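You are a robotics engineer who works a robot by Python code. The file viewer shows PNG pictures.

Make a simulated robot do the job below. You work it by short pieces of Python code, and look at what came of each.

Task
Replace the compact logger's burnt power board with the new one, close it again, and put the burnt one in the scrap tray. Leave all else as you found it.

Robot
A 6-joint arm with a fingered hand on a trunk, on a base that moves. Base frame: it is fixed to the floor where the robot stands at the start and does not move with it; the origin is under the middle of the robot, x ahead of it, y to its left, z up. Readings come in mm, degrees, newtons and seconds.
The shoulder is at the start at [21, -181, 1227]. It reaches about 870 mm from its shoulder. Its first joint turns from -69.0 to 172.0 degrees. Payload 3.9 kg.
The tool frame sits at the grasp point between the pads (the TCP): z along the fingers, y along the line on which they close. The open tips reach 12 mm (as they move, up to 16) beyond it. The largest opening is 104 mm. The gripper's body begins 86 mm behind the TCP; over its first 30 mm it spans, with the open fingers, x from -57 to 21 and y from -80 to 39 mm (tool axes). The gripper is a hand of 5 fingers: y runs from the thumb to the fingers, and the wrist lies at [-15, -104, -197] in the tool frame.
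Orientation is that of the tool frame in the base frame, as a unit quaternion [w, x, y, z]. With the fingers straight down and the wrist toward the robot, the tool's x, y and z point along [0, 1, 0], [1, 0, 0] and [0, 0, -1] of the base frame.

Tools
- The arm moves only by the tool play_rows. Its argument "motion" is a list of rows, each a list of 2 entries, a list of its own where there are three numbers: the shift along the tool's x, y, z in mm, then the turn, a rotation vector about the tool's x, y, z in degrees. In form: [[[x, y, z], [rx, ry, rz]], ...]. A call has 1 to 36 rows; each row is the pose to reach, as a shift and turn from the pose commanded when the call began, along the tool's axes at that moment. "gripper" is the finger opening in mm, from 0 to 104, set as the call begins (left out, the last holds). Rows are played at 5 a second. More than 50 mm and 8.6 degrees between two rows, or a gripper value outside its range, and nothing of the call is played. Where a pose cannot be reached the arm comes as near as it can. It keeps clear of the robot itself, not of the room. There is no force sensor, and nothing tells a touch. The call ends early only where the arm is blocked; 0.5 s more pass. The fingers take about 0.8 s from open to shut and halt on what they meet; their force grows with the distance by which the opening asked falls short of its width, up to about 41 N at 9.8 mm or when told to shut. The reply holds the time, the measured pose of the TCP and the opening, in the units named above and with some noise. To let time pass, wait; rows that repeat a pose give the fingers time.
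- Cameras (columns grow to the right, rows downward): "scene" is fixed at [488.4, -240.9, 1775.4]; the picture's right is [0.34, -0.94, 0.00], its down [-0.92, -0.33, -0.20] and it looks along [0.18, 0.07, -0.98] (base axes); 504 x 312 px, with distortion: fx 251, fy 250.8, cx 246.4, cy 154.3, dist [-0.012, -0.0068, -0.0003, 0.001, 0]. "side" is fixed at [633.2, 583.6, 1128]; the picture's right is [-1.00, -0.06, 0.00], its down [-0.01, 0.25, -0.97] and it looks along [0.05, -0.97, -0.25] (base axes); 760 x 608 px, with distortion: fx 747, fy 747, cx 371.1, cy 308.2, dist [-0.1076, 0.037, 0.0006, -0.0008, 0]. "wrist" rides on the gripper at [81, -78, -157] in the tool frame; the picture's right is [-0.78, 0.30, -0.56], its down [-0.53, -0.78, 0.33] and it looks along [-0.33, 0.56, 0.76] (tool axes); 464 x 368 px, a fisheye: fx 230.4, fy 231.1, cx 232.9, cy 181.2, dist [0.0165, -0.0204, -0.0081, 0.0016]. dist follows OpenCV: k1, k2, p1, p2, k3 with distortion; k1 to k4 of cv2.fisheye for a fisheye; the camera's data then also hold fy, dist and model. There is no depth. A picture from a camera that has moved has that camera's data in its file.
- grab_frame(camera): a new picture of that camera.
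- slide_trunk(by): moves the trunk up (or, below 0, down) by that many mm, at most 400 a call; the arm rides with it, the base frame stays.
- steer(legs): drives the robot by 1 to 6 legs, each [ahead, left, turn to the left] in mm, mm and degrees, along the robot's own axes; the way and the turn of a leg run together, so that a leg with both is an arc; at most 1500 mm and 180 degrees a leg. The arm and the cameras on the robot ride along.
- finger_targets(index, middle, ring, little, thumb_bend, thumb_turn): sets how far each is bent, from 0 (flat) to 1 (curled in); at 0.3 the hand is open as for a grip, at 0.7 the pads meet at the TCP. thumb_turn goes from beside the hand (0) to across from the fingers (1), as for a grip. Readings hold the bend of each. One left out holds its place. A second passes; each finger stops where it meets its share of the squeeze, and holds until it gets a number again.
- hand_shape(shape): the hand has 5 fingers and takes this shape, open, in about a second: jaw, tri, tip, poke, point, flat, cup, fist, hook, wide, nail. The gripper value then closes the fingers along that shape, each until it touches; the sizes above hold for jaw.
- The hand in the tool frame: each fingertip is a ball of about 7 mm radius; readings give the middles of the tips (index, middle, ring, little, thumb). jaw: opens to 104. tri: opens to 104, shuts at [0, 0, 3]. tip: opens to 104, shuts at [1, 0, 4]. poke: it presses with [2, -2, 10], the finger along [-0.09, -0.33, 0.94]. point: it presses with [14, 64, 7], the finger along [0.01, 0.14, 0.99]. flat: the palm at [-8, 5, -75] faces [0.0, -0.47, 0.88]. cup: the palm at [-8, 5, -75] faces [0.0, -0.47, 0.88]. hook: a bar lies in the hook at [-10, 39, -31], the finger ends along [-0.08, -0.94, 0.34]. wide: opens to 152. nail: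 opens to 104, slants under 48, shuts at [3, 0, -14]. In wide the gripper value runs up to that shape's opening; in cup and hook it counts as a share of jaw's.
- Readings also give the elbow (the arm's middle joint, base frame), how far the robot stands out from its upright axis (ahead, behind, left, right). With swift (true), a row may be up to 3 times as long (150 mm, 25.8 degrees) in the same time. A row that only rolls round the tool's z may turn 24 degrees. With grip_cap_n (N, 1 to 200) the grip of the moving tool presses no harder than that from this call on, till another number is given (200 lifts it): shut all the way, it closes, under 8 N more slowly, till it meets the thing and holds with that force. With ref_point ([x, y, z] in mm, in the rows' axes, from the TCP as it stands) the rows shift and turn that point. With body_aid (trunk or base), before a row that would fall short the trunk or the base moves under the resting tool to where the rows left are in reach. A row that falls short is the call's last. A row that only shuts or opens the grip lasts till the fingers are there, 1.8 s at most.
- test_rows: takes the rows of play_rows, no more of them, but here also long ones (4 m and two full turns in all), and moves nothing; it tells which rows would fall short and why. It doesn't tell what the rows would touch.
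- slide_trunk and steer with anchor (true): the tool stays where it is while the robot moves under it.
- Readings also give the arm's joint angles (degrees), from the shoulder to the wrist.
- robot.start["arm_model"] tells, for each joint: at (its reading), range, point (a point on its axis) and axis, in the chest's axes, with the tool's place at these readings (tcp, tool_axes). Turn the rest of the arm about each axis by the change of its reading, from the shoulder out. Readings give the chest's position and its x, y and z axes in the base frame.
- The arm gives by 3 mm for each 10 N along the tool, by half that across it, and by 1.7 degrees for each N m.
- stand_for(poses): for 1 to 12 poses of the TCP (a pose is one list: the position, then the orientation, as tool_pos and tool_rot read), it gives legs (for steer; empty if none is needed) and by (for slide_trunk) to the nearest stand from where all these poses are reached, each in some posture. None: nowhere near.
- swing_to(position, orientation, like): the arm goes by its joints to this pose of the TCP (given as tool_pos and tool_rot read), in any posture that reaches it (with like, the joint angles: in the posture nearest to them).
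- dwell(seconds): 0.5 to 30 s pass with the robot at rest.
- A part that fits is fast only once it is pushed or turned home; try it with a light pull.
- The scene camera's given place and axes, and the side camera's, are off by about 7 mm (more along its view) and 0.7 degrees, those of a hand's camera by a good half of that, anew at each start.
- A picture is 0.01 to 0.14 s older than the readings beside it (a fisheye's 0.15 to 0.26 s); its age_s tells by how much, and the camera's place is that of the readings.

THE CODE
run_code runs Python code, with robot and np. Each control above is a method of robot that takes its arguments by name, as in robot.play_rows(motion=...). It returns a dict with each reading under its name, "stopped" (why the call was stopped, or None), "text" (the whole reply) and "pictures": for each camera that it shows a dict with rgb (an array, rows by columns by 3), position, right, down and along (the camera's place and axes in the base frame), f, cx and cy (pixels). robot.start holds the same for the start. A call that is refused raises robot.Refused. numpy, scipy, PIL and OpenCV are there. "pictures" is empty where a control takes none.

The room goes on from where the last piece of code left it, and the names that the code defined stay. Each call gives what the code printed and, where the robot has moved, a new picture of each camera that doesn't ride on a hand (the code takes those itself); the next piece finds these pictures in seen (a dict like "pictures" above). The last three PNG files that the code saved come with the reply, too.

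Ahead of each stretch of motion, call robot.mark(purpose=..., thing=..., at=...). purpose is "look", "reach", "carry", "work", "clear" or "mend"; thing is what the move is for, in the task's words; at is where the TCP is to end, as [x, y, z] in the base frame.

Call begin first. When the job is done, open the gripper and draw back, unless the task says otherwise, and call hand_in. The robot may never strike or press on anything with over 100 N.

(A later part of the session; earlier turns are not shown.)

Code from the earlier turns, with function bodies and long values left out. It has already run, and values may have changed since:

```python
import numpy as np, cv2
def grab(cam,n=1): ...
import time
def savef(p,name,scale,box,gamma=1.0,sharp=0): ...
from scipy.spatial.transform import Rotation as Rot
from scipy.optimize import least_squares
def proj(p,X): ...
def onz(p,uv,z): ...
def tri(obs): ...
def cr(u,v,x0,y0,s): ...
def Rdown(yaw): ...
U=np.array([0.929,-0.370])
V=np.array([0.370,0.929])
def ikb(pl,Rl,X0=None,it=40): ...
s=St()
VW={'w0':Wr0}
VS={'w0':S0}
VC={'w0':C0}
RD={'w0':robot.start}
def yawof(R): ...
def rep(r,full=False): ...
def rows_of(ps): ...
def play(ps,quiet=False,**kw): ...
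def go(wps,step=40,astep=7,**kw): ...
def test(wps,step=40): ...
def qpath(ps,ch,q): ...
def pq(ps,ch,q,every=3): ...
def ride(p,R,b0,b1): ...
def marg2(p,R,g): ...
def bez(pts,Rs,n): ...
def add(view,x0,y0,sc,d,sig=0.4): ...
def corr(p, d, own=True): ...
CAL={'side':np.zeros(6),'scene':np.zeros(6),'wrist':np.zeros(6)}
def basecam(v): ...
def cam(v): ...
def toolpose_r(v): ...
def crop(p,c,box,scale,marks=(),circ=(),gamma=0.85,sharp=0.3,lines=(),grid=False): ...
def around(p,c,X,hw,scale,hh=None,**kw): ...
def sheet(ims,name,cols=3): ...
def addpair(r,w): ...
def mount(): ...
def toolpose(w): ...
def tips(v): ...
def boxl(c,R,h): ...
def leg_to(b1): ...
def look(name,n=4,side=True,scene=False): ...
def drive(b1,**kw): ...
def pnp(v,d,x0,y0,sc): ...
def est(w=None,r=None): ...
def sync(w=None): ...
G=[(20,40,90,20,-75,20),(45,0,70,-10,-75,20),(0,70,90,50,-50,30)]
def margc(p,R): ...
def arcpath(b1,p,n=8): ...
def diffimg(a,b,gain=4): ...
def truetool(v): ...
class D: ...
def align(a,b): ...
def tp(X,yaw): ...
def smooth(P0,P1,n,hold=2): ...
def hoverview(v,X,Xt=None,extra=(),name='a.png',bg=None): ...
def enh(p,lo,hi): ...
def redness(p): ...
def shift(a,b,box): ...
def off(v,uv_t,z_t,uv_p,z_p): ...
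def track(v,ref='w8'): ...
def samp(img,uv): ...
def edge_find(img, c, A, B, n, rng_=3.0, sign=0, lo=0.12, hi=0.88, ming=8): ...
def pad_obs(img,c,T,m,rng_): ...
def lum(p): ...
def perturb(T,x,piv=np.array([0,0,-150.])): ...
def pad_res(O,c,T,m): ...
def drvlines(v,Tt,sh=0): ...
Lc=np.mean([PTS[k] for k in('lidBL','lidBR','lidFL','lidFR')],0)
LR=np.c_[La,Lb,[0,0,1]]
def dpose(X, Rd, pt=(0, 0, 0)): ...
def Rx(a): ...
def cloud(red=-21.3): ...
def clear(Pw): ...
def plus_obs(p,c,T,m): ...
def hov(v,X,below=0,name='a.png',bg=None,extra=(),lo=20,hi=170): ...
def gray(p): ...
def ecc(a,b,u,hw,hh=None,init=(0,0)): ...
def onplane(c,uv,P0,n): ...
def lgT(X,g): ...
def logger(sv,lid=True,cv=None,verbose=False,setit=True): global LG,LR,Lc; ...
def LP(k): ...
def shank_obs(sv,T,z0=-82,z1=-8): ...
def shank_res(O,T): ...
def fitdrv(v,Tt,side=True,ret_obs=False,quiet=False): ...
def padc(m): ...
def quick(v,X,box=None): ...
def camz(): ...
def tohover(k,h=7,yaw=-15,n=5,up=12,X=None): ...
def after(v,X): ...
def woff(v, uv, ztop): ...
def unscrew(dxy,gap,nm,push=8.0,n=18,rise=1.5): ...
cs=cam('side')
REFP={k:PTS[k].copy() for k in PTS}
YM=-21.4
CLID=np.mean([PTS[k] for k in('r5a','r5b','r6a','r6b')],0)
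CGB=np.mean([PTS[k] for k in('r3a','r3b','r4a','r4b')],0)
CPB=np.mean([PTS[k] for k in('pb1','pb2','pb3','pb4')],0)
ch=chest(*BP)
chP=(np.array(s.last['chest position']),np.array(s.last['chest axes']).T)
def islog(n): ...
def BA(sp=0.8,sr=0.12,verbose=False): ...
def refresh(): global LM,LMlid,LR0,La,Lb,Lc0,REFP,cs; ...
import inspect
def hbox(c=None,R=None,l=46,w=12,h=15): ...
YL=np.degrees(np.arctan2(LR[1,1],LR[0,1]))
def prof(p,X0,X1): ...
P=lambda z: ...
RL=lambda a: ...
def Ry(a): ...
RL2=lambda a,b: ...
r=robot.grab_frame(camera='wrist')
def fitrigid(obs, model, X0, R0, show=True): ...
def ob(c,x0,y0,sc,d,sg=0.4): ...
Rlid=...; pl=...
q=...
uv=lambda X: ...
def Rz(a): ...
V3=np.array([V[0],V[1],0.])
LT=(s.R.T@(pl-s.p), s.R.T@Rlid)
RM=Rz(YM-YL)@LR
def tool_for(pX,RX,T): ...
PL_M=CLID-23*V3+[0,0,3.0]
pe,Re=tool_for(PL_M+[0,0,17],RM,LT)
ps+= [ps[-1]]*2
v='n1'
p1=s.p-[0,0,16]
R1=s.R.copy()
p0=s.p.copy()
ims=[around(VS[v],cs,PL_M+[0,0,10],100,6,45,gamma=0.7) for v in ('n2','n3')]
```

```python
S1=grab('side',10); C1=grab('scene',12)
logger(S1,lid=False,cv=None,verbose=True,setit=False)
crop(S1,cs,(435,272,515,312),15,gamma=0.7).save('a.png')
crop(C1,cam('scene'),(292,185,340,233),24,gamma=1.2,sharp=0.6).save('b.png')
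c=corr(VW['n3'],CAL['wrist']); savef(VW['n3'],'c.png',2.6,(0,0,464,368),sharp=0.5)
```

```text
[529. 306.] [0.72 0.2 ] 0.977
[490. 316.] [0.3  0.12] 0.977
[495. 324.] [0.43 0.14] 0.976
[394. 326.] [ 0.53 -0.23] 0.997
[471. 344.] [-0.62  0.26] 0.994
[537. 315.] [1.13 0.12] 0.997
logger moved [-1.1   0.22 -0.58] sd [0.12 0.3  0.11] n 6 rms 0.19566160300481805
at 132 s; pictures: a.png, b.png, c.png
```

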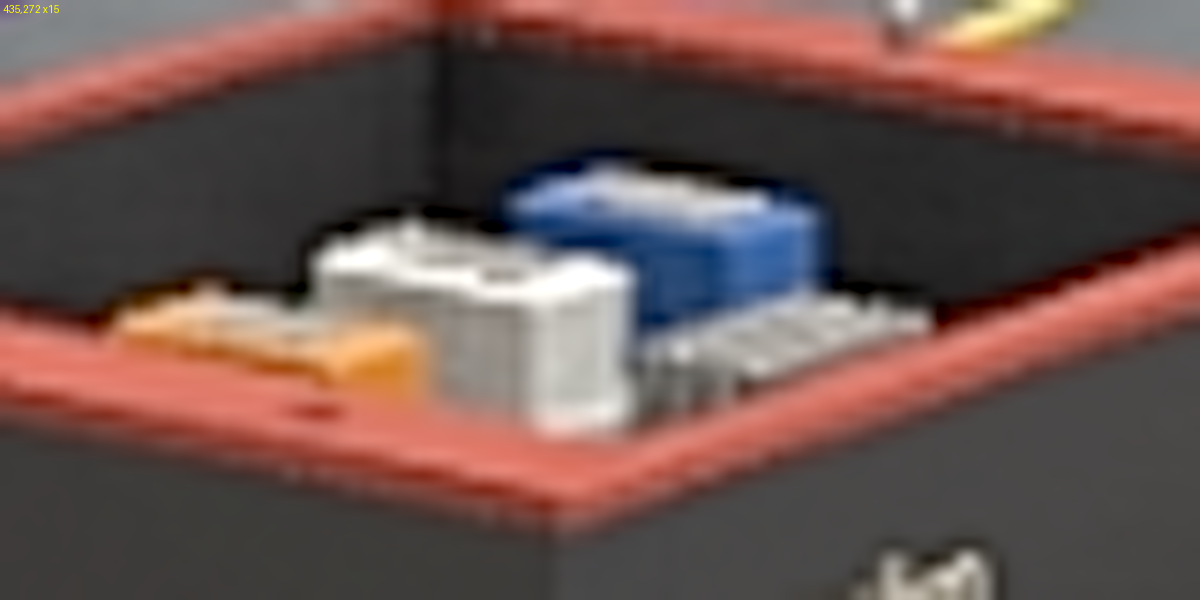

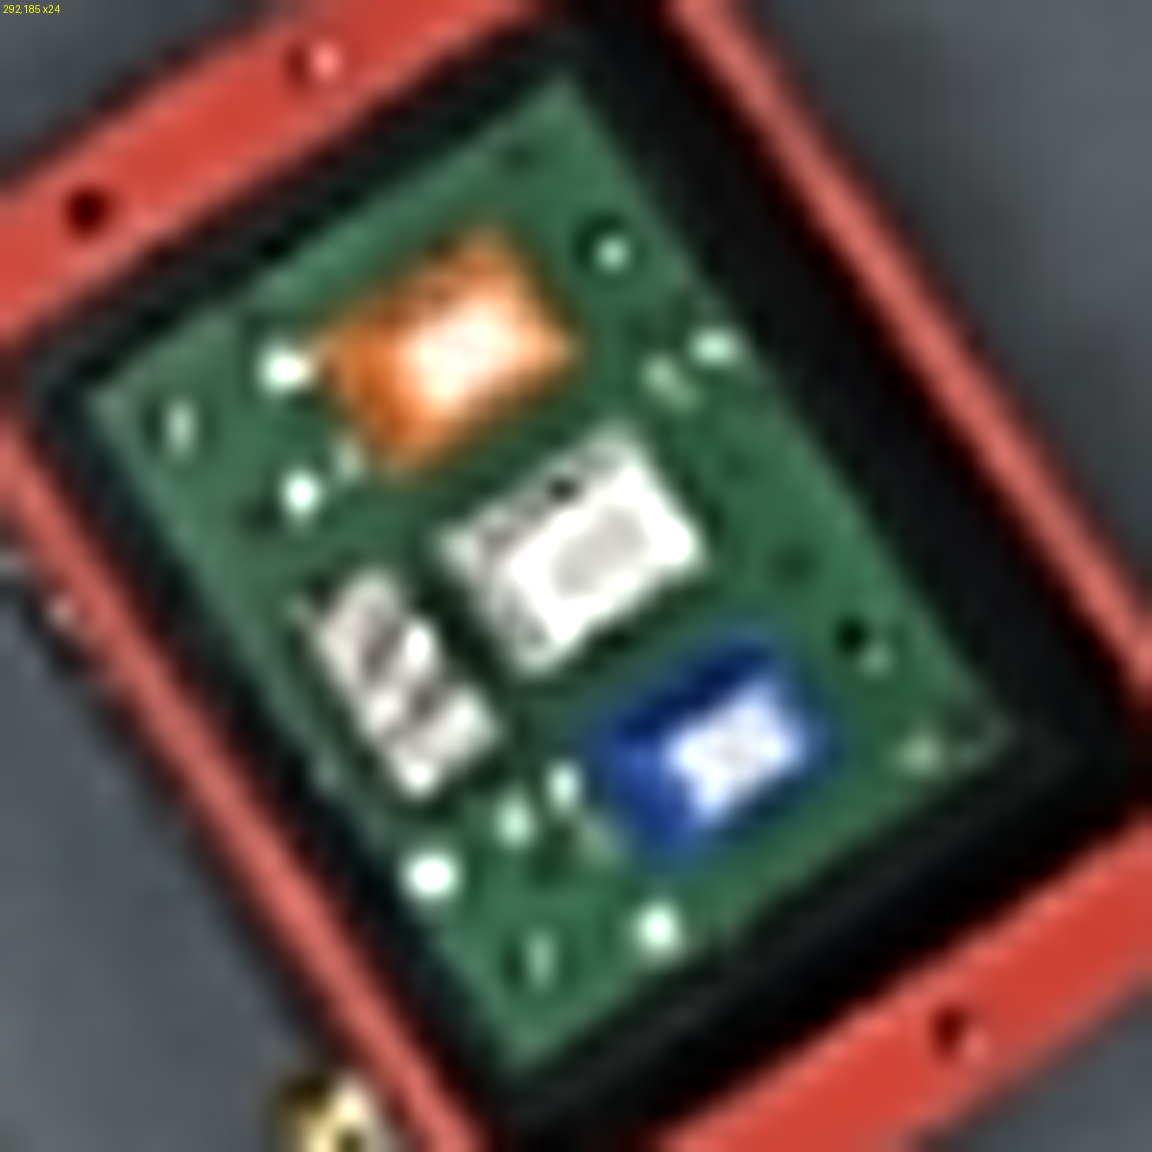

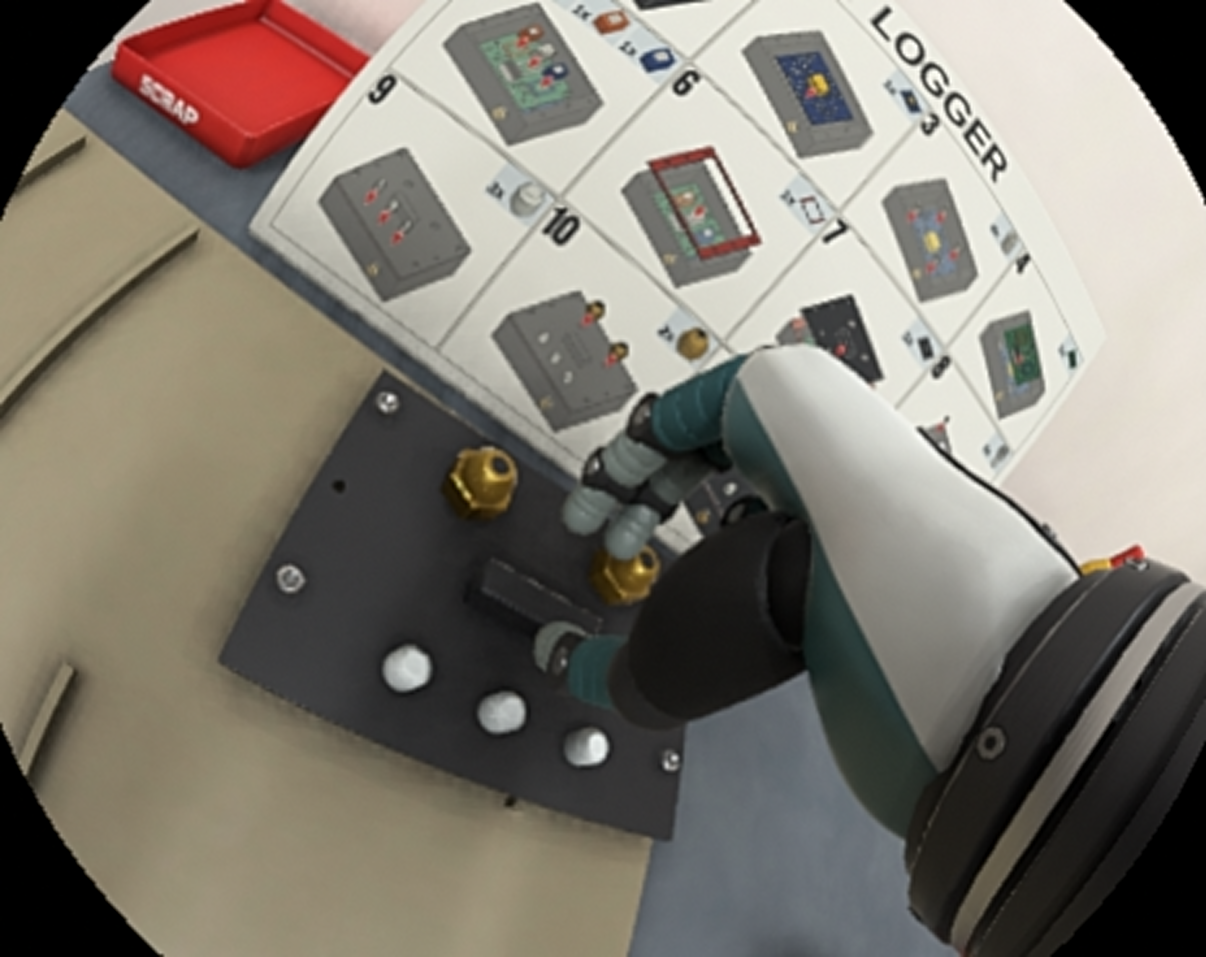

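```python
logger(S1,lid=False)
sc=cam('scene')
loc=lambda X:((np.array(X)-Lc)@LR).round(1)
def T2(a,b):
    X=tri([(cs,cr(*a,435,272,15)),(sc,cr(*b,292,185,24))]); return X
for n,a,b in [('orange lab',(270,320),(465,355)),('white lab',(475,258),(602,562)),('blue lab',(678,195),(738,752)),('sink',(785,335),(410,683)),('sinkFR',(935,315),(420,800)),('pinR',(905,5),(965,1040))]:
    try:
        X=T2(a,b); X=X[0] if isinstance(X,tuple) else X; print(n,loc(X),X.round(1))
    except Exception as e: print(n,e)
for z in (850,855,860):
    print(z,[loc(onz(sc,cr(*b,292,185,24),z)).tolist() for b in [(563,72),(85,405),(515,1075),(1010,738),(178,425),(610,250),(865,645),(538,960)]])
print([loc(onz(sc,cr(*b,279,172,16),880)).tolist() for b in [(603,75),(105,400),(595,1122),(1085,780),(625,172),(195,455),(570,1022),(1007,730),(563,156),(265,348),(694,1000),(995,792)]])
```

```text
logger moved [-1.1   0.22 -0.58] sd [0.12 0.3  0.11] n 6 rms 0.19566160300481805
orange lab [ 34.5   5.  -10.3] [ 576.5 -447.2  872.9]
white lab [ -0.6   5.5 -10.7] [ 555.4 -475.1  872.5]
blue lab [-34.3   4.8 -10.2] [ 534.  -501.3  873. ]
sink [ -1.  -29.3 -12.6] [ 527.7 -454.   870.6]
sinkFR [-15.1 -37.2 -12. ] [ 512.8 -460.3  871.2]
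pinR [-81.4   8.2   0.8] [ 507.8 -540.5  884. ]
850 [[[58.7, 46.7, -33.2]], [[56.0, -43.2, -33.2]], [[-58.8, -44.2, -33.2]], [[-58.2, 46.4, -33.2]], [[46.0, -33.0, -33.2]], [[32.8, 37.3, -33.2]], [[-35.6, 35.9, -33.2]], [[-47.1, -31.9, -33.2]]]
855 [[[59.1, 45.4, -28.2]], [[56.4, -44.0, -28.2]], [[-57.8, -45.0, -28.2]], [[-57.2, 45.1, -28.2]], [[46.5, -33.9, -28.2]], [[33.4, 36.1, -28.2]], [[-34.6, 34.7, -28.2]], [[-46.1, -32.7, -28.2]]]
860 [[[59.5, 44.1, -23.2]], [[56.9, -44.8, -23.2]], [[-56.7, -45.8, -23.2]], [[-56.1, 43.8, -23.2]], [[47.0, -34.7, -23.2]], [[34.0, 34.8, -23.2]], [[-33.7, 33.5, -23.2]], [[-45.1, -33.6, -23.2]]]
[[[91.9, 65.8, -3.2]], [[91.3, -68.4, -3.2]], [[-90.7, -64.4, -3.2]], [[-89.1, 66.1, -3.2]], [[71.6, 57.5, -3.2]], [[70.9, -58.3, -3.2]], [[-71.1, -57.2, -3.2]], [[-71.5, 58.0, -3.2]], [[81.8, 47.8, -3.2]], [[82.0, -32.2, -3.2]], [[-81.5, -32.1, -3.2]], [[-80.7, 48.1, -3.2]]]
at 132 s; pictures: none, as the robot has not moved
```

```python
YL=np.degrees(np.arctan2(LR[1,1],LR[0,1])); print(YL,Lc)
B=lambda a,b,z:np.array([*(Lc+LR@[a,b,0])[:2],z])
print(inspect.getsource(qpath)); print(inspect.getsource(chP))
r=s.last; ch=(np.array(r['chest position']),np.array(r['chest axes']).T); q=np.array(r['joint angles'])
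Rg=Rdown(YL-90)
pe=B(0,4,920)
p0=s.p.copy()
ps=bez([p0,p0+[-10,0,50],pe+[60,40,50],pe],[s.R,Rg],16)
pq(ps+[(B(0,4,869),Rg)],ch,q,2)
print(robot.test_rows(motion=rows_of(ps+[(B(0,4,869),Rg)]))['text'][:300])
for yw in (YM-90,YM-45,YM):
    ps2=ps+bez([B(0,4,920),B(0,4,950),CGB+[0,0,120],CGB+[0,0,16]],[Rg,Rdown(yw)],14)
    o=qpath(ps2,ch,q); print(yw,o[-1],min(b[1] for b in o))
```

```text
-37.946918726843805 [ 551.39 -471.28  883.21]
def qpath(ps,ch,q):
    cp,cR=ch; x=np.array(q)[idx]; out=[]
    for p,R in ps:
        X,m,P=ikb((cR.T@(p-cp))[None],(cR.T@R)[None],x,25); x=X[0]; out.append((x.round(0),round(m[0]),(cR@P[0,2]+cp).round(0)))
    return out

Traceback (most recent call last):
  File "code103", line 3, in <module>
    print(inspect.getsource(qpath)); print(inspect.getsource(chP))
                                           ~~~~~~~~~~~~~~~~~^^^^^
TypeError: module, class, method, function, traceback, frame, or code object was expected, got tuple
at 132 s; pictures: none, as the robot has not moved
```

```python
r=s.last; ch=(np.array(r['chest position']),np.array(r['chest axes']).T); q=np.array(r['joint angles'])
Rg=Rdown(YL-90)
pe=B(0,4,920)
p0=s.p.copy()
ps=bez([p0,p0+[-10,0,50],pe+[60,40,50],pe],[s.R,Rg],17)
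pq(ps+[(B(0,4,872),Rg)],ch,q,2)
print(robot.test_rows(motion=rows_of(ps+[(B(0,4,872),Rg)]))['text'][:300])
for yw in (YM-90,YM-45,YM):
    ps2=ps+bez([B(0,4,920),B(0,4,950),CGB+[0,0,120],CGB+[0,0,16]],[Rg,Rdown(yw)],14)
    o=qpath(ps2,ch,q); print(yw,o[-1],min(b[1] for b in o))
print(robot.start['arm_model'])
```

```text
0 [ 836. -311.  892.] -23 [ 34.  23.  54.  24. -43.  -9.] 39 [ 479.  -52. 1103.]
2 [ 825. -316.  905.] -34 [ 31.  23.  59.  13. -46.   8.] 44 [ 470.  -47. 1094.]
4 [ 798. -330.  920.] -47 [ 28.  24.  64.   3. -52.  26.] 47 [ 456.  -48. 1087.]
6 [ 754. -354.  934.] -62 [ 26.  27.  68.  -3. -60.  42.] 50 [ 437.  -58. 1085.]
8 [ 701. -385.  943.] -78 [ 24.  31.  70.  -5. -69.  56.] 46 [ 417.  -76. 1091.]
10 [ 647. -417.  945.] -94 [ 23.  35.  67.  -4. -75.  68.] 40 [ 404.  -94. 1103.]
12 [ 602. -444.  940.] -108 [ 25.  38.  60.  -3. -79.  77.] 36 [ 405. -107. 1116.]
14 [ 571. -463.  930.] -120 [ 30.  39.  49.  -5. -80.  84.] 34 [ 421. -115. 1131.]
16 [ 555. -474.  920.] -128 [ 37.  38.  37.  -8. -78.  88.] 22 [ 446. -119. 1150.]
17 [ 555. -474.  872.] -128 [ 46.  35.  14. -15. -63.  92.] -3 [ 483. -115. 1172.]
every row is in reach
fingertips at the last pose, as now bent (base frame): [[550.0, -495.0, 871.0], [536.0, -484.0, 871.0], [540.0, -453.0, 930.0], [532.0, -445.0, 937.0], [569.0, -457.0, 872.0]]
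-111.4 (array([ 27.,  -5.,  60., -41., -92.,  98.]), 18, array([ 505.,  106., 1057.])) 11
-66.4 (array([ 13.,  -2.,  82., -31., -71.,  54.]), 21, array([ 432.,  109., 1024.])) 21
-21.4 (array([  8.,   9.,  92.,   6., -63.,   6.]), 32, array([ 388.,   56., 1020.])) 22
{'at': [-26.15, 82.72, 0.0, 144.07, 28.1, -60.57, 67.2], 'range': [[-66.0, 170.0], [-23.0, 147.0], [0.0, 0.0], [2.0, 144.0], [-164.0, 164.0], [-115.0, 115.0], [-172.0, 172.0]], 'point': [[39.8, -107.2, 1.5], [39.8, -176.9, 1.7], [34.3, -275.4, -9.2], [48.1, -505.4, -47.9], [124.3, -445.0, -76.9], [286.2, -303.3, -75.6], [321.1, -303.5, -118.1]], 'axis': [[-0.0002, -1.0, 0.0036], [-0.8976, 0.0017, 0.4407], [0.0, 0.0, 0.0], [0.4371, -0.1236, 0.8909], [0.5721, 0.8025, -0.1694], [0.7125, -0.3839, 0.5873], [0.635, -0.0035, -0.7725]], 'slides': [False, False, False, False, False, False, False], 'tcp': [398.9, -289.2, -268.3], 'tool_axes': [[-0.0008, 1.0, -0.0051], [0.9991, 0.001, 0.0422], [0.0422, -0.0051, -0.9991]]}
at 132 s; pictures: scene, side
```

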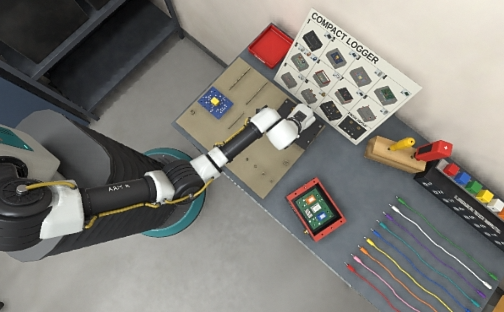

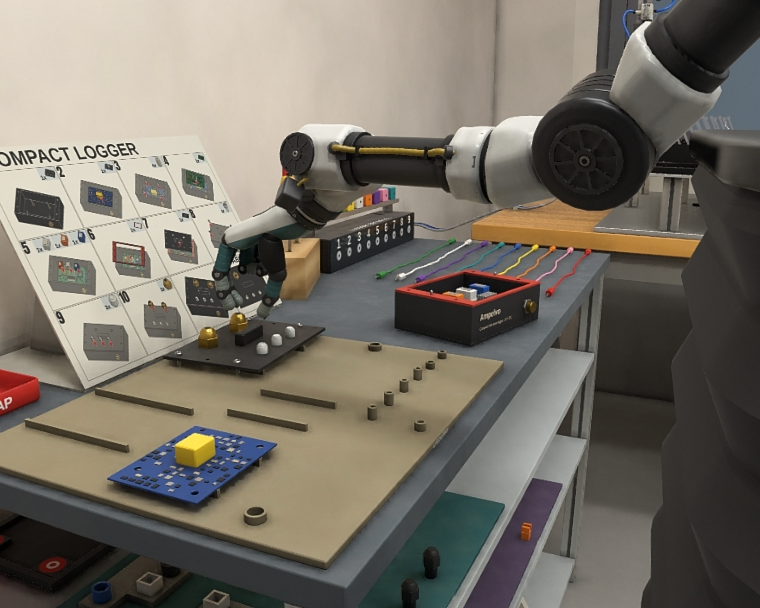

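```python
def marg(p,R,dz,dxy=(0,0),dh=0):
    cp=ch[0]+[dxy[0],dxy[1],dz]; cR=Rz(dh)@ch[1]; best=None
    for g in G:
        X,m,P=ikb((cR.T@(p-cp))[None],(cR.T@R)[None],g,40); X=X[0]; m=m[0]
        if not(X[4]<-15 and X[1]<95): m=min(m,-5)
        if best is None or m>best[0]: best=(m,X)
    return best
poses={'green':(B(0,4,869),Rdown(YL-90)),'greenUp':(B(0,4,930),Rdown(YL-90)),'gr111':(CGB+[0,0,16],Rdown(YM-90)),'gr21':(CGB+[0,0,16],Rdown(YM)),
'pw38':(B(0,0,848),Rdown(YL)),'pw128':(B(0,0,848),Rdown(YL-90)),'spFR38':(B(-46,-33,848),Rdown(YL)),'spFR128':(B(-46,-33,848),Rdown(YL-90)),'spBR38':(B(-35,35,848),Rdown(YL)),'spBR128':(B(-35,35,848),Rdown(YL-90)),
'new21':(CPB+[0,0,14],Rdown(YM)),'new111':(CPB+[0,0,14],Rdown(YM-90)),'mat38':(np.array([710,-240,842.]),Rdown(YL)),'mat111':(np.array([710,-240,842.]),Rdown(-111)),'lid':(B(0,0,896),RL2(-8,-3)),'lidM':(np.array([838,-310,853.]),Rdown(-20)@Rx(-10))}
dzs=[0,-40,-80,-120,-160,-200]
print(dzs)
for k,(p,R) in poses.items(): print('%8s'%k,[int(round(marg(p,R,dz)[0])) for dz in dzs], marg(p,R,-80)[1].round(0))
```

```text
[0, -40, -80, -120, -160, -200]
   green [-7, 18, 29, 24, 19, 14] [ 35.  40.  44.  -5. -84.  87.]
 greenUp [24, 27, 21, 16, 12, 9] [ 35.  43.  54.  -3. -94.  84.]
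   gr111 [18, 17, 12, 7, 3, -6] [  28.   -6.   73.  -43. -103.   89.]
    gr21 [32, 33, 34, 30, 24, 17] [ 11.  11. 104.   7. -78.   7.]
    pw38 [29, 41, 50, 56, 54, -25] [  3.  62.  65.  64. -44.  -1.]
   pw128 [-19, 13, 27, 27, 21, 16] [ 35.  39.  42.  -6. -81.  88.]
  spFR38 [26, 40, 48, 43, -24, -60] [ -8.  70.  63.  80. -37.  -7.]
 spFR128 [-5, 23, 34, 27, 22, 17] [ 25.  46.  49.   4. -81.  88.]
  spBR38 [-66, -31, 6, 28, 36, 41] [ 45.  53.  21.  56. -49. -37.]
 spBR128 [-78, -58, -34, -6, -1, 12] [ 57.  37.   7. -17. -62.  83.]
   new21 [10, 8, 7, 6, 5, 4] [ 14. -16.  99. -18. -76.   2.]
  new111 [4, 2, 1, 0, -5, -11] [  32.  -22.   62.  -55. -103.   99.]
   mat38 [47, 50, 45, 39, 34, 28] [  7.  30.  97.  15. -70.  26.]
  mat111 [29, 23, 17, 11, 6, 1] [ 26.  12.  73. -27. -98.  85.]
     lid [51, 55, 41, -65, -115, -131] [-25.  80.  79.  60. -21.  28.]
    lidM [25, 37, 45, 51, 52, 47] [ 34.  26.  60.  30. -51. -12.]
at 132 s; pictures: none, as the robot has not moved
```

```python
pe=B(0,4,1008)
p0=s.p.copy()
ps=bez([p0,p0+[-10,0,80],pe+[90,55,10],pe],[s.R,Rg],17)
pq(ps,ch,q,4)
robot.mark(purpose='reach',thing='green main board',at=B(0,4,918).round(1).tolist())
play(ps,gripper=93)
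pb=np.array(s.last['tool_pos']); cb=s.last['chest position']
r=robot.slide_trunk(by=-90); s.p=s.p+[0,0,-90]; rep(r); print(cb,r['chest position'],r['fingertips'])
time.sleep(0.3) if 'time' in globals() else None
look('g1',5,True,True)
savef(VW['g1'],'a.png',5,(90,100,330,330),sharp=0.4,gamma=0.85)
around(VS['g1'],cs,Lc+[0,0,20],90,7,65,gamma=0.7).save('b.png')
```

```text
0 [ 836. -311.  895.] -23 [ 34.  23.  54.  24. -44.  -9.] 39 [ 479.  -53. 1103.]
4 [ 802. -328.  941.] -47 [ 29.  24.  67.   3. -56.  26.] 47 [ 458.  -50. 1089.]
8 [ 713. -379.  986.] -78 [ 27.  31.  74.  -4. -75.  54.] 40 [ 429.  -80. 1100.]
12 [ 613. -438. 1007.] -108 [ 28.  40.  68.  -2. -89.  74.] 26 [ 409. -119. 1131.]
16 [ 555. -474. 1008.] -128 [ 35.  43.  53.  -3. -93.  84.] 22 [ 423. -136. 1160.]
t 137.1 stop None pos [ 557.3 -473.1 1010.8] err [2.75 0.64 2.8 ] rerr [0.   0.36 0.5 ] yaw -127.4 w 94.3 q [34.7, 43.4, 0.0, 55.6, -2.9, -94.8, 83.7]
t 138.8 stop None pos [ 556.1 -473.1  923.1] err [1.55 0.64 5.1 ] rerr [-0.14  0.29  0.5 ] yaw -127.4 w 94.3 q [33.6, 45.0, 0.0, 59.1, -0.5, -96.3, 84.5]
[343.3, 307.9, 1338.4] [349.6, 306.2, 1249.7] [[8.8, 52.8, 4.3], [-8.6, 54.0, 3.7], [-24.4, -7.2, -54.0], [-36.1, -8.5, -62.3], [0.3, -55.2, 3.3]]
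g1 tool [ 555.17 -473.26  922.41] minus cmd [0.62 0.49 4.41] [-0.14  0.4   0.58]
crop 380 204 7
at 139 s; pictures: scene, side, a.png, b.png
```

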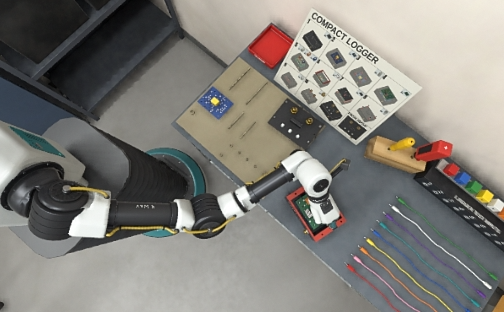

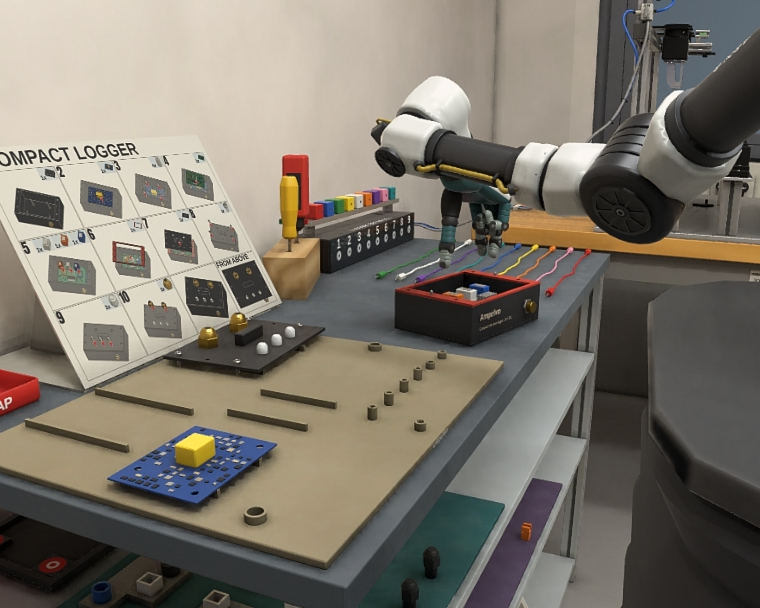

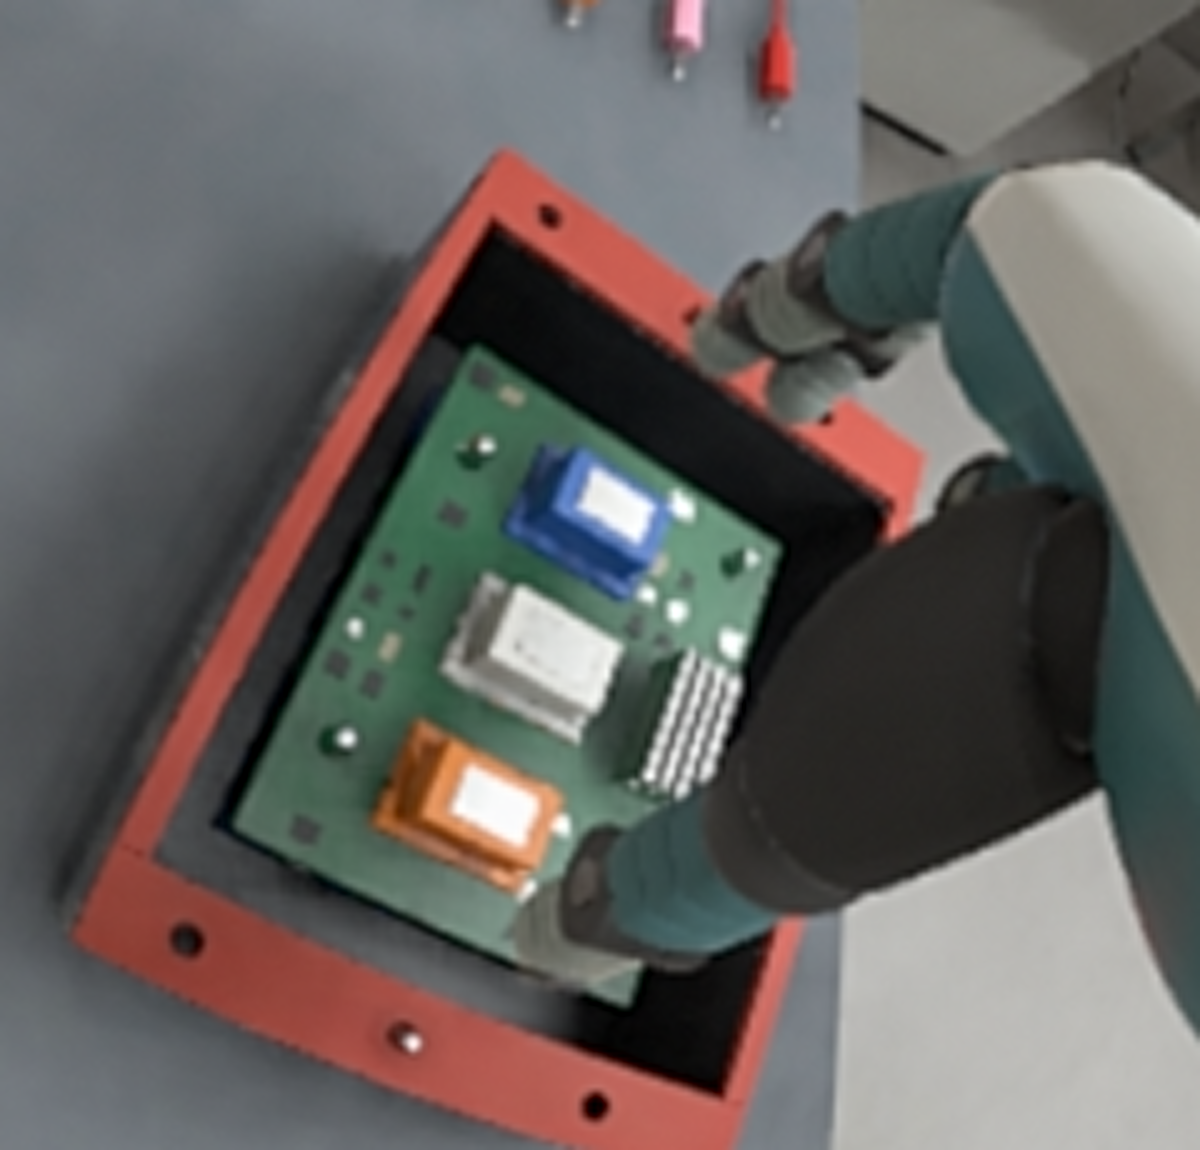

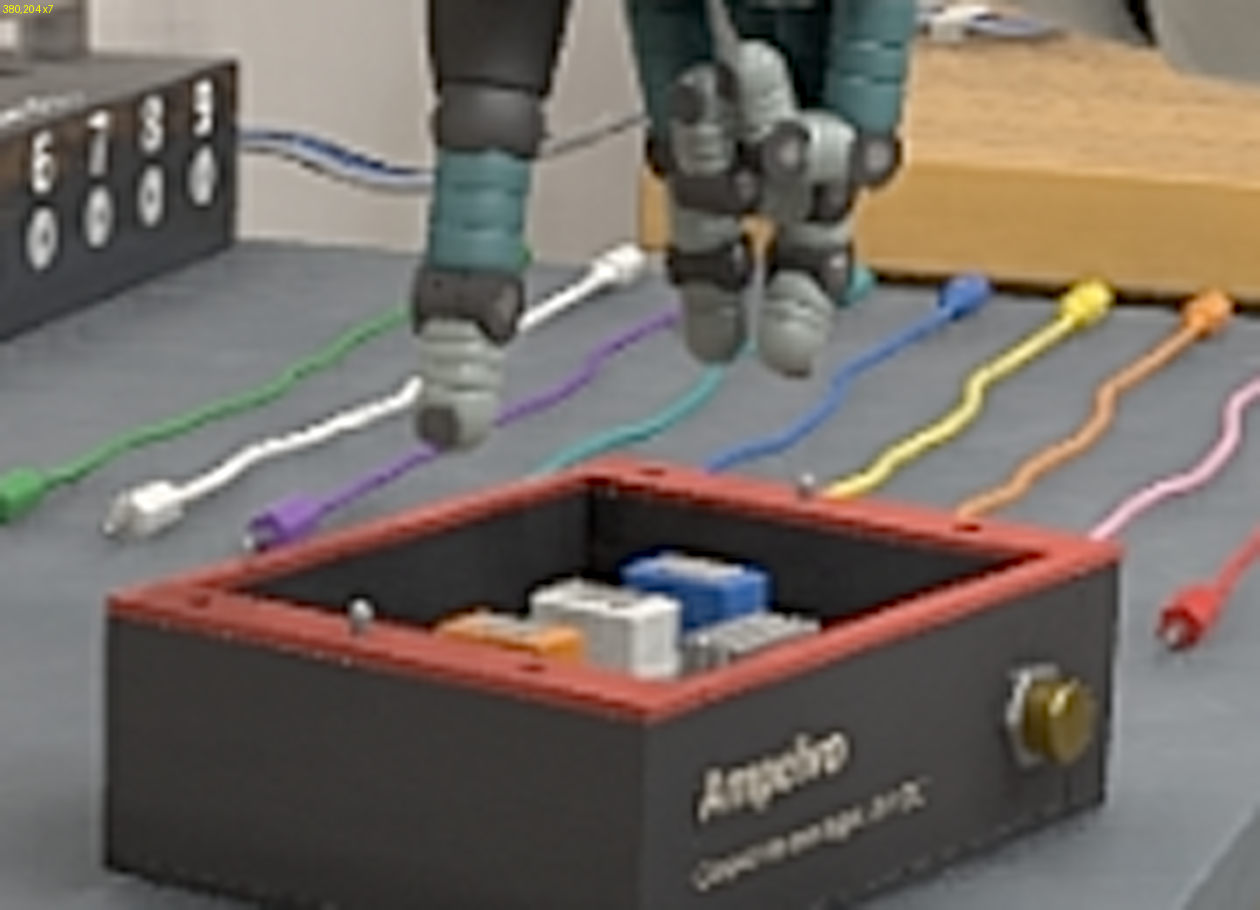

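```python
BOX={'oBL':[90.2,65,-3.2],'oFL':[90.2,-65,-3.2],'oFR':[-90.2,-65,-3.2],'oBR':[-90.2,65,-3.2],
 'iBL':[71.3,57.6,-3.2],'iFL':[71.3,-57.6,-3.2],'iFR':[-71.3,-57.6,-3.2],'iBR':[-71.3,57.6,-3.2],
 'hBL':[81,48,-3.2],'hFL':[81,-32,-3.2],'hFR':[-81,-32,-3.2],'hBR':[-81,48,-3.2],'pL':[81,7.8,1.5],'pR':[-81,7.8,1.5]}
def movecam(c,p_from,R_from,p_to,R_to):
    # rigidly move camera so that object pose (p_from,R_from) seen by c appears at (p_to,R_to)
    dR=R_to@R_from.T; c=dict(c); c['position']=p_to+dR@(np.array(c['position'])-p_from)
    for k in('right','down','along'): c[k]=dR@np.array(c[k])
    return c
RC={}; RT={}
def reg(v,O,model=None,prior=True):
    # register wrist view v to the box; tilt is held near the reading
    model=model or BOX; c=O[0][0]
    def res(x):
        R=Rot.from_rotvec(x[3:]).as_matrix()@LR; p=Lc+x[:3]
        e=np.concatenate([(proj(c,p+R@np.array(model[k],float))[0]-uv)/sg for c,k,uv,sg in O])
        return np.concatenate([e,x[:3]/3,np.degrees(x[3:])/0.3])
    r=least_squares(res,np.zeros(6),loss='soft_l1'); R=Rot.from_rotvec(r.x[3:]).as_matrix()@LR; p=Lc+r.x[:3]
    RC[v]=movecam(c,p,R,Lc,LR); tp,tR=toolpose(v); dR=LR@R.T; RT[v]=(Lc+dR@(tp-p),dR@tR)
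    print(v,'box seen off by',r.x[:3].round(2),np.degrees(r.x[3:]).round(2),'res',{o[1]:(e*o[3]).round(1).tolist() for o,e in zip(O,r.fun[:-6].reshape(-1,2))})
    print(' tool in box',loc(RT[v][0]),'z',RT[v][0][2].round(1),'true-cmd',(RT[v][0]-s.p).round(2),np.degrees(Rot.from_matrix(RT[v][1]@s.R.T).as_rotvec()).round(2))
    return RC[v]
wc=lambda v:corr(VW[v],CAL['wrist'])
c=reg('g1',ob(wc('g1'),90,100,5,{'oBR':(503,147),'oFR':(925,455),'oBL':(73,938),'iBR':(494,219),'iFR':(893,508),'iBL':(153,860),'iFL':(724,1099),'hBR':(549,215),'hBL':(186,940),'hFL':(595,1106),'pL':(411,1041)}))
W=lambda u,v:cr(u,v,90,100,5); SC=lambda u,v:cr(u,v,292,185,24); SD=lambda u,v:cr(u,v,435,272,15)
for n,O in [('orange',[(c,W(497,803)),(cs,SD(270,320)),(sc,SC(465,355))]),('blue',[(c,W(616,503)),(cs,SD(678,195)),(sc,SC(738,752))]),
 ('cBR',[(c,W(472,343)),(sc,SC(1010,738))]),('cFR',[(c,W(786,548)),(sc,SC(515,1075))]),('cBL',[(c,W(231,832)),(sc,SC(563,72))]),('cFL',[(c,W(630,1008)),(sc,SC(85,405))]),
 ('sBL',[(c,W(346,740)),(sc,SC(610,250))]),('sBR',[(c,W(485,446)),(sc,SC(875,655))]),('sFR',[(c,W(750,559)),(sc,SC(538,960))])]:
    X,e=tri(O); print(n,loc(X),X[2].round(1),e.round(1))
for n,pts,z in [('orange top',[(455,738),(565,793),(538,866),(426,803)],872.8),('blue top',[(580,449),(672,508),(646,570),(553,506)],872.8),('white top',[(519,585),(627,645),(597,712),(488,652)],872.8),('orange hdr',[(419,719),(374,820),(516,891)],860),('blue hdr',[(543,445),(503,522),(628,598)],860)]:
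    print(n,[loc(onz(c,W(*p),z)[0])[:2].tolist() for p in pts])
print('tips',[loc(RT['g1'][0]+RT['g1'][1]@np.array(t)).tolist() for t in RD['g1']['fingertips']])
```

```text
g1 box seen off by [-0.23 -0.48  3.05] [ 0.16 -0.06  0.14] res {'oBR': [0.0, -0.4], 'oFR': [0.5, 0.1], 'oBL': [-1.0, 0.5], 'iBR': [0.2, 0.7], 'iFR': [-0.3, -1.3], 'iBL': [0.6, -0.2], 'iFL': [-0.7, -0.6], 'hBR': [0.0, 0.4], 'hBL': [-0.1, -0.1], 'hFL': [0.1, 0.3], 'pL': [0.1, -0.0]}
 tool in box [ 1.4  4.  36.1] z 919.4 true-cmd [0.88 1.06 1.36] [-0.3   0.46  0.44]
orange [ 34.    4.9 -10.2] 873.0 [-0.2  0.1  0.3 -0.1  0.1  0. ]
blue [-34.5   5.1 -10.4] 872.8 [ 0.1 -0.  -0.3  0.1 -0.   0.2]
cBR [-57.6  45.6 -26.3] 856.9 [0.  0.1 0.4 0.1]
cFR [-57.2 -45.5 -24.5] 858.7 [-0.   0.   0.1  0. ]
cBL [ 59.3  44.7 -25.6] 857.6 [-0.  0.  0.  0.]
cFL [ 58.4 -44.6 -25. ] 858.2 [ 0.1 -0.1 -0.3 -0.4]
sBL [ 34.6  33.7 -18.9] 864.3 [ 0. -0. -0. -0.]
sBR [-35.2  33.4 -21.8] 861.4 [-0.  -0.  -0.1 -0. ]
sFR [-45.3 -33.7 -18.5] 864.7 [-0.   0.1  0.4  0.2]
orange top [[26.3, 17.1], [26.0, -7.4], [41.3, -7.5], [39.9, 17.4]]
blue top [[-40.7, 17.4], [-40.8, -7.1], [-24.6, -6.6], [-25.9, 17.7]]
white top [[-7.0, 17.5], [-7.7, -8.6], [8.2, -7.6], [8.3, 17.9]]
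orange hdr [[23.0, 21.4], [45.0, 21.5], [45.4, -10.6]]
blue hdr [[-44.0, 21.5], [-23.0, 22.4], [-23.1, -10.5]]
tips [[-51.4, 13.2, 32.3], [-52.7, -4.1, 33.0], [8.9, -20.2, 90.2], [10.2, -31.9, 98.5], [56.5, 3.9, 32.3]]
at 139 s; pictures: none, as the robot has not moved
```

```python
v='g1'; T=tips(v); T2_=np.array(RD[v]['fingertips'])@RT[v][1].T+RT[v][0]
def boxlines():
    f=lambda ks:[Lc+LR@np.array(BOX[k]) for k in ks]
    return [f(['oBL','oFL','oFR','oBR','oBL']),f(['iBL','iFL','iFR','iBR','iBL'])]
ims=[crop(VS[v],cs,(430,230,510,300),8,circ=[(t,7) for t in TT[[0,1,4]]],lines=boxlines(),gamma=0.7) for TT in (T,T2_)]
sheet(ims,'a.png',2)
crop(VW[v],RC[v],(90,100,330,330),5,circ=[(t,7) for t in T2_[[0,1,4]]],lines=boxlines()).save('b.png')
```

```text
at 139 s; pictures: a.png, b.png
```

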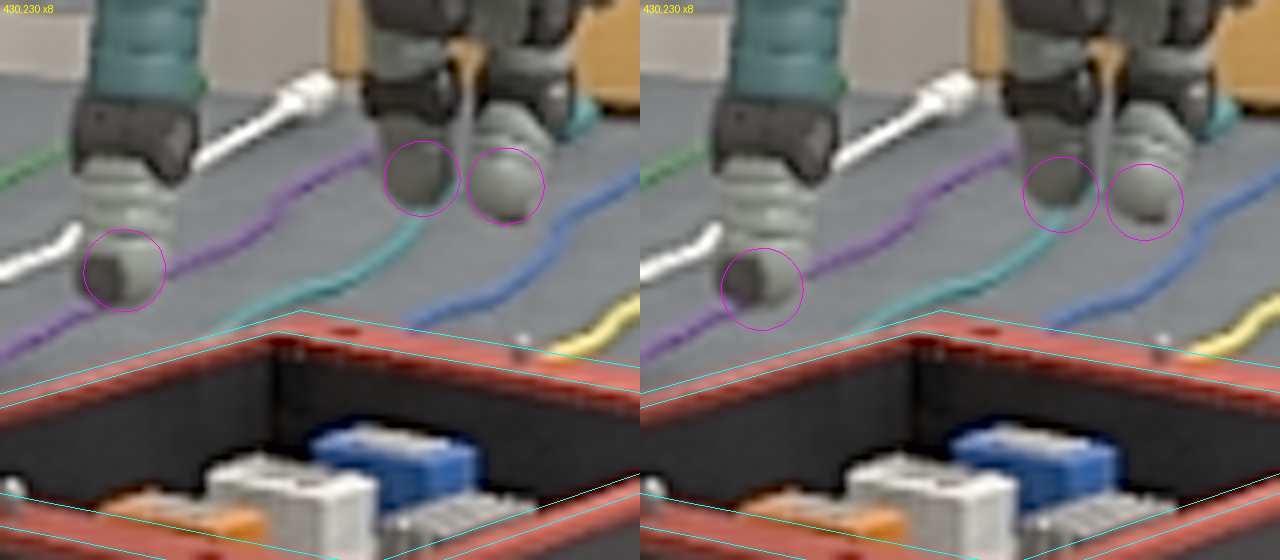

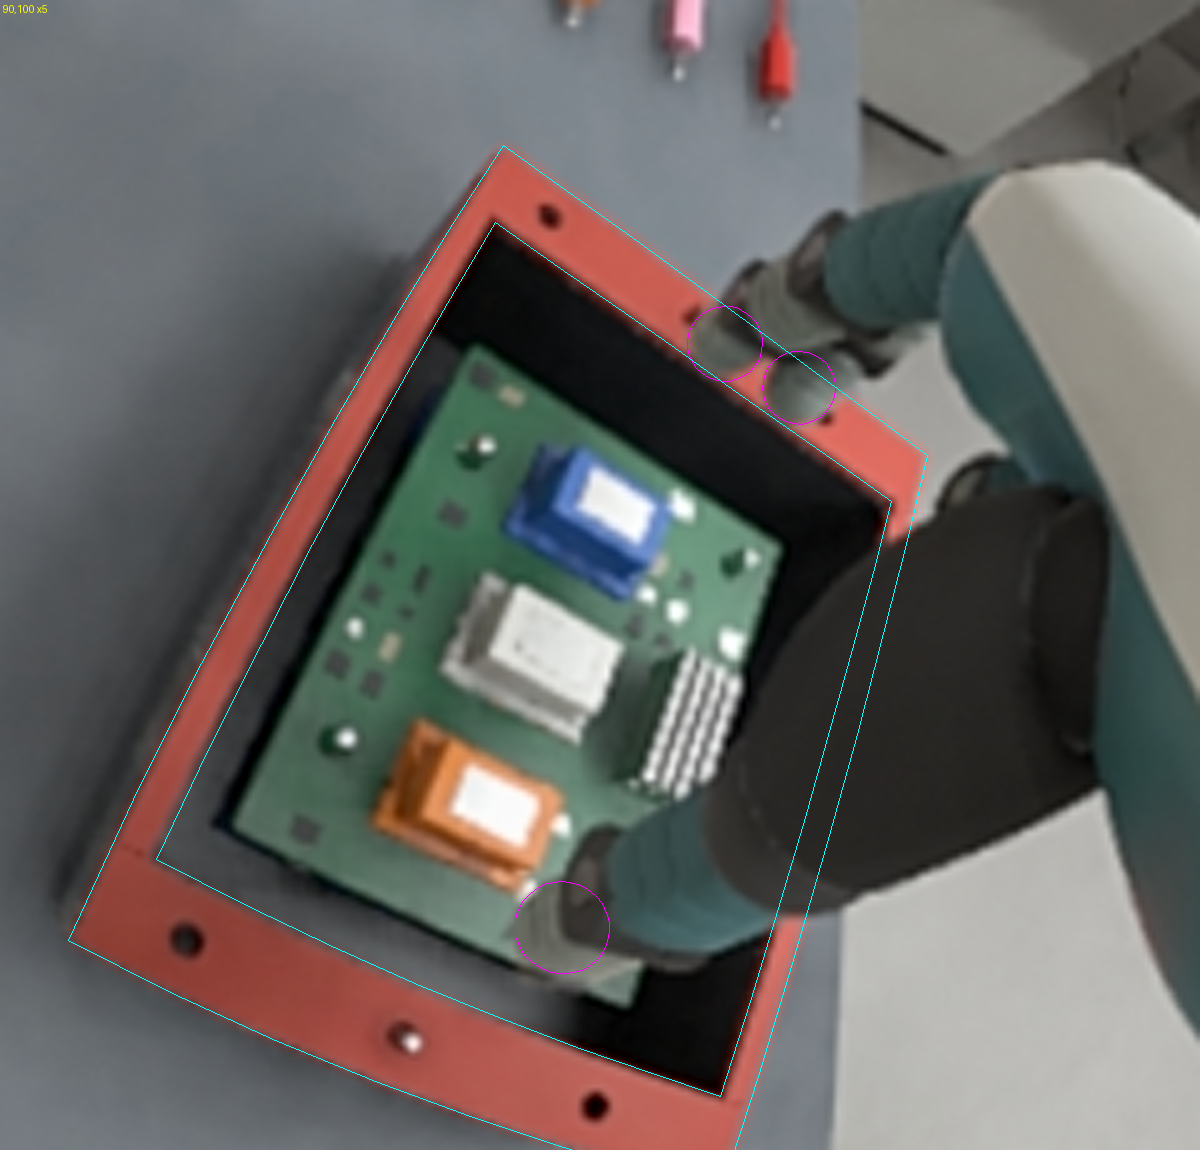

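```python
pg=s.p+LR@[-1.0,0.6,0]; pg[2]=865.5
Rg2=Rz(-0.45)@s.R
robot.mark(purpose='reach',thing='green main board',at=[pg[0],pg[1],870])
Z=lambda p,z:np.array([p[0],p[1],z])
play([(Z(pg,z),Rg2) for z in (905,888,875,868,865.5,865.5)])
look('g2',3,True)
play([(pg,Rg2)]*5,gripper=76,grip_cap_n=10)
print(s.last['fingertips'],s.last['bend'])
look('g3',4,True)
sheet([crop(VW[v],None,(110,110,320,320),3.2,gamma=0.8) for v in('g2','g3')],'a.png',2)
sheet([crop(VS[v],cs,(420,255,530,320),6,gamma=0.7) for v in('g2','g3')],'b.png',2)
```

```text
t 140.0 stop None pos [ 554.8 -474.8  867.1] err [0.39 0.1  1.6 ] rerr [-0.1   0.4   0.48] yaw -127.9 w 94.3 q [33.7, 41.6, 0.0, 50.5, -3.1, -88.2, 87.0]
g2 tool [ 555.67 -473.81  866.97] minus cmd [1.26 1.09 1.47] [0.   0.35 0.38]
t 141.8 stop None pos [ 555.9 -474.7  869.3] err [1.49 0.2  3.8 ] rerr [-0.25  0.33  0.48] yaw -127.9 w 80.0 q [33.7, 41.6, 0.0, 50.6, -3.2, -88.2, 87.0]
[[9.0, 46.7, 4.3], [-9.3, 46.0, 3.7], [-25.6, -4.7, -63.5], [-36.1, -6.6, -68.1], [-0.6, -47.5, 3.0]] [0.39, 0.4, 1.0, 1.0, 0.39, 0.99]
g3 tool [ 554.52 -474.61  868.13] minus cmd [0.11 0.29 2.63] [-0.09  0.45  0.5 ]
at 142 s; pictures: scene, side, a.png, b.png
```

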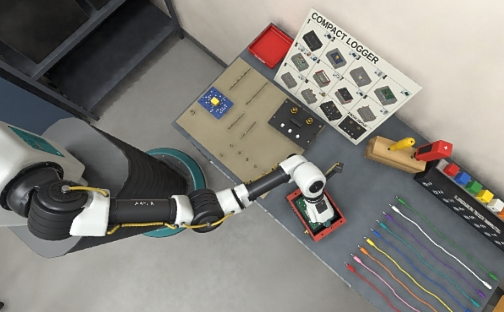

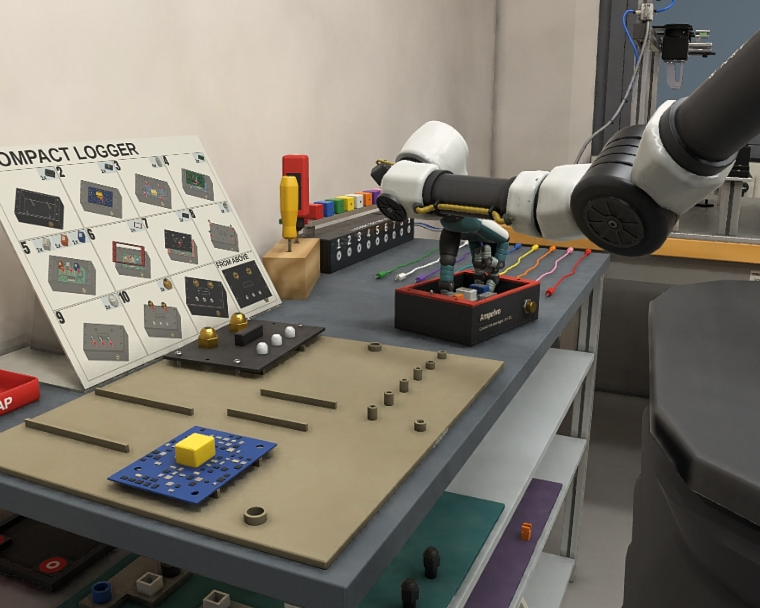

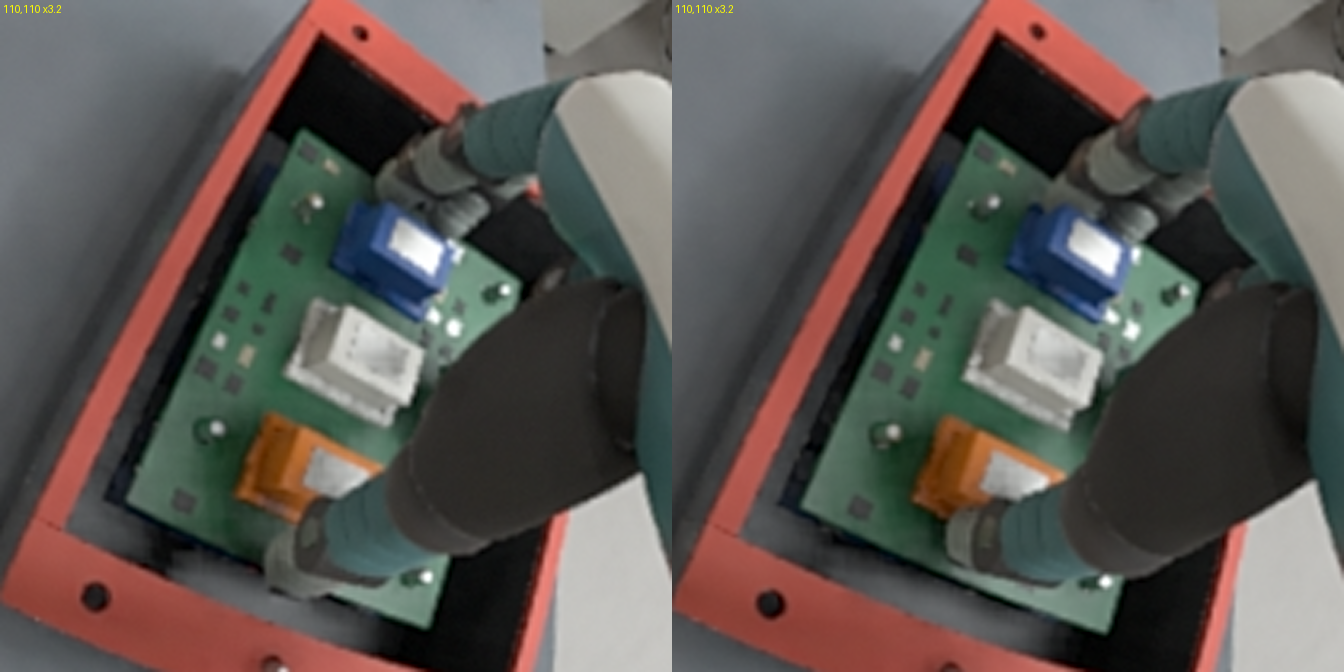

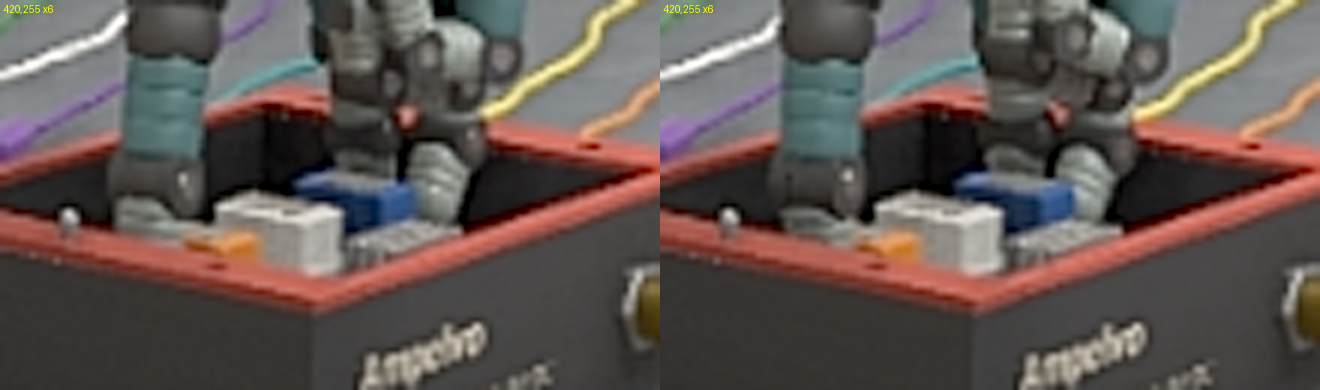

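```python
robot.mark(purpose='carry',thing='green main board',at=[pg[0],pg[1],873])
play([(Z(pg,z),Rg2) for z in (867.5,869.5,871.5,871.5,871.5)])
print(s.last['fingertips'],s.last['bend'])
look('g4',4,True)
sheet([crop(VW[v],None,(110,110,320,320),3.2,gamma=0.8) for v in('g3','g4')],'a.png',2)
sheet([crop(VS[v],cs,(420,255,530,320),6,gamma=0.7) for v in('g3','g4')],'b.png',2)
```

```text
t 142.9 stop None pos [ 555.5 -474.8  873.1] err [1.09 0.1  1.6 ] rerr [-0.14  0.29  0.33] yaw -128.1 w 80.5 q [33.7, 41.9, 0.0, 51.4, -2.9, -89.1, 86.8]
[[9.0, 46.7, 4.3], [-8.3, 45.7, 3.7], [-25.1, -3.9, -65.2], [-36.6, -5.3, -69.6], [-1.5, -46.8, 2.8]] [0.39, 0.41, 1.0, 1.0, 0.39, 0.99]
g4 tool [ 556.33 -473.55  873.54] minus cmd [1.93 1.35 2.04] [-0.07  0.37  0.44]
at 143 s; pictures: scene, side, a.png, b.png
```

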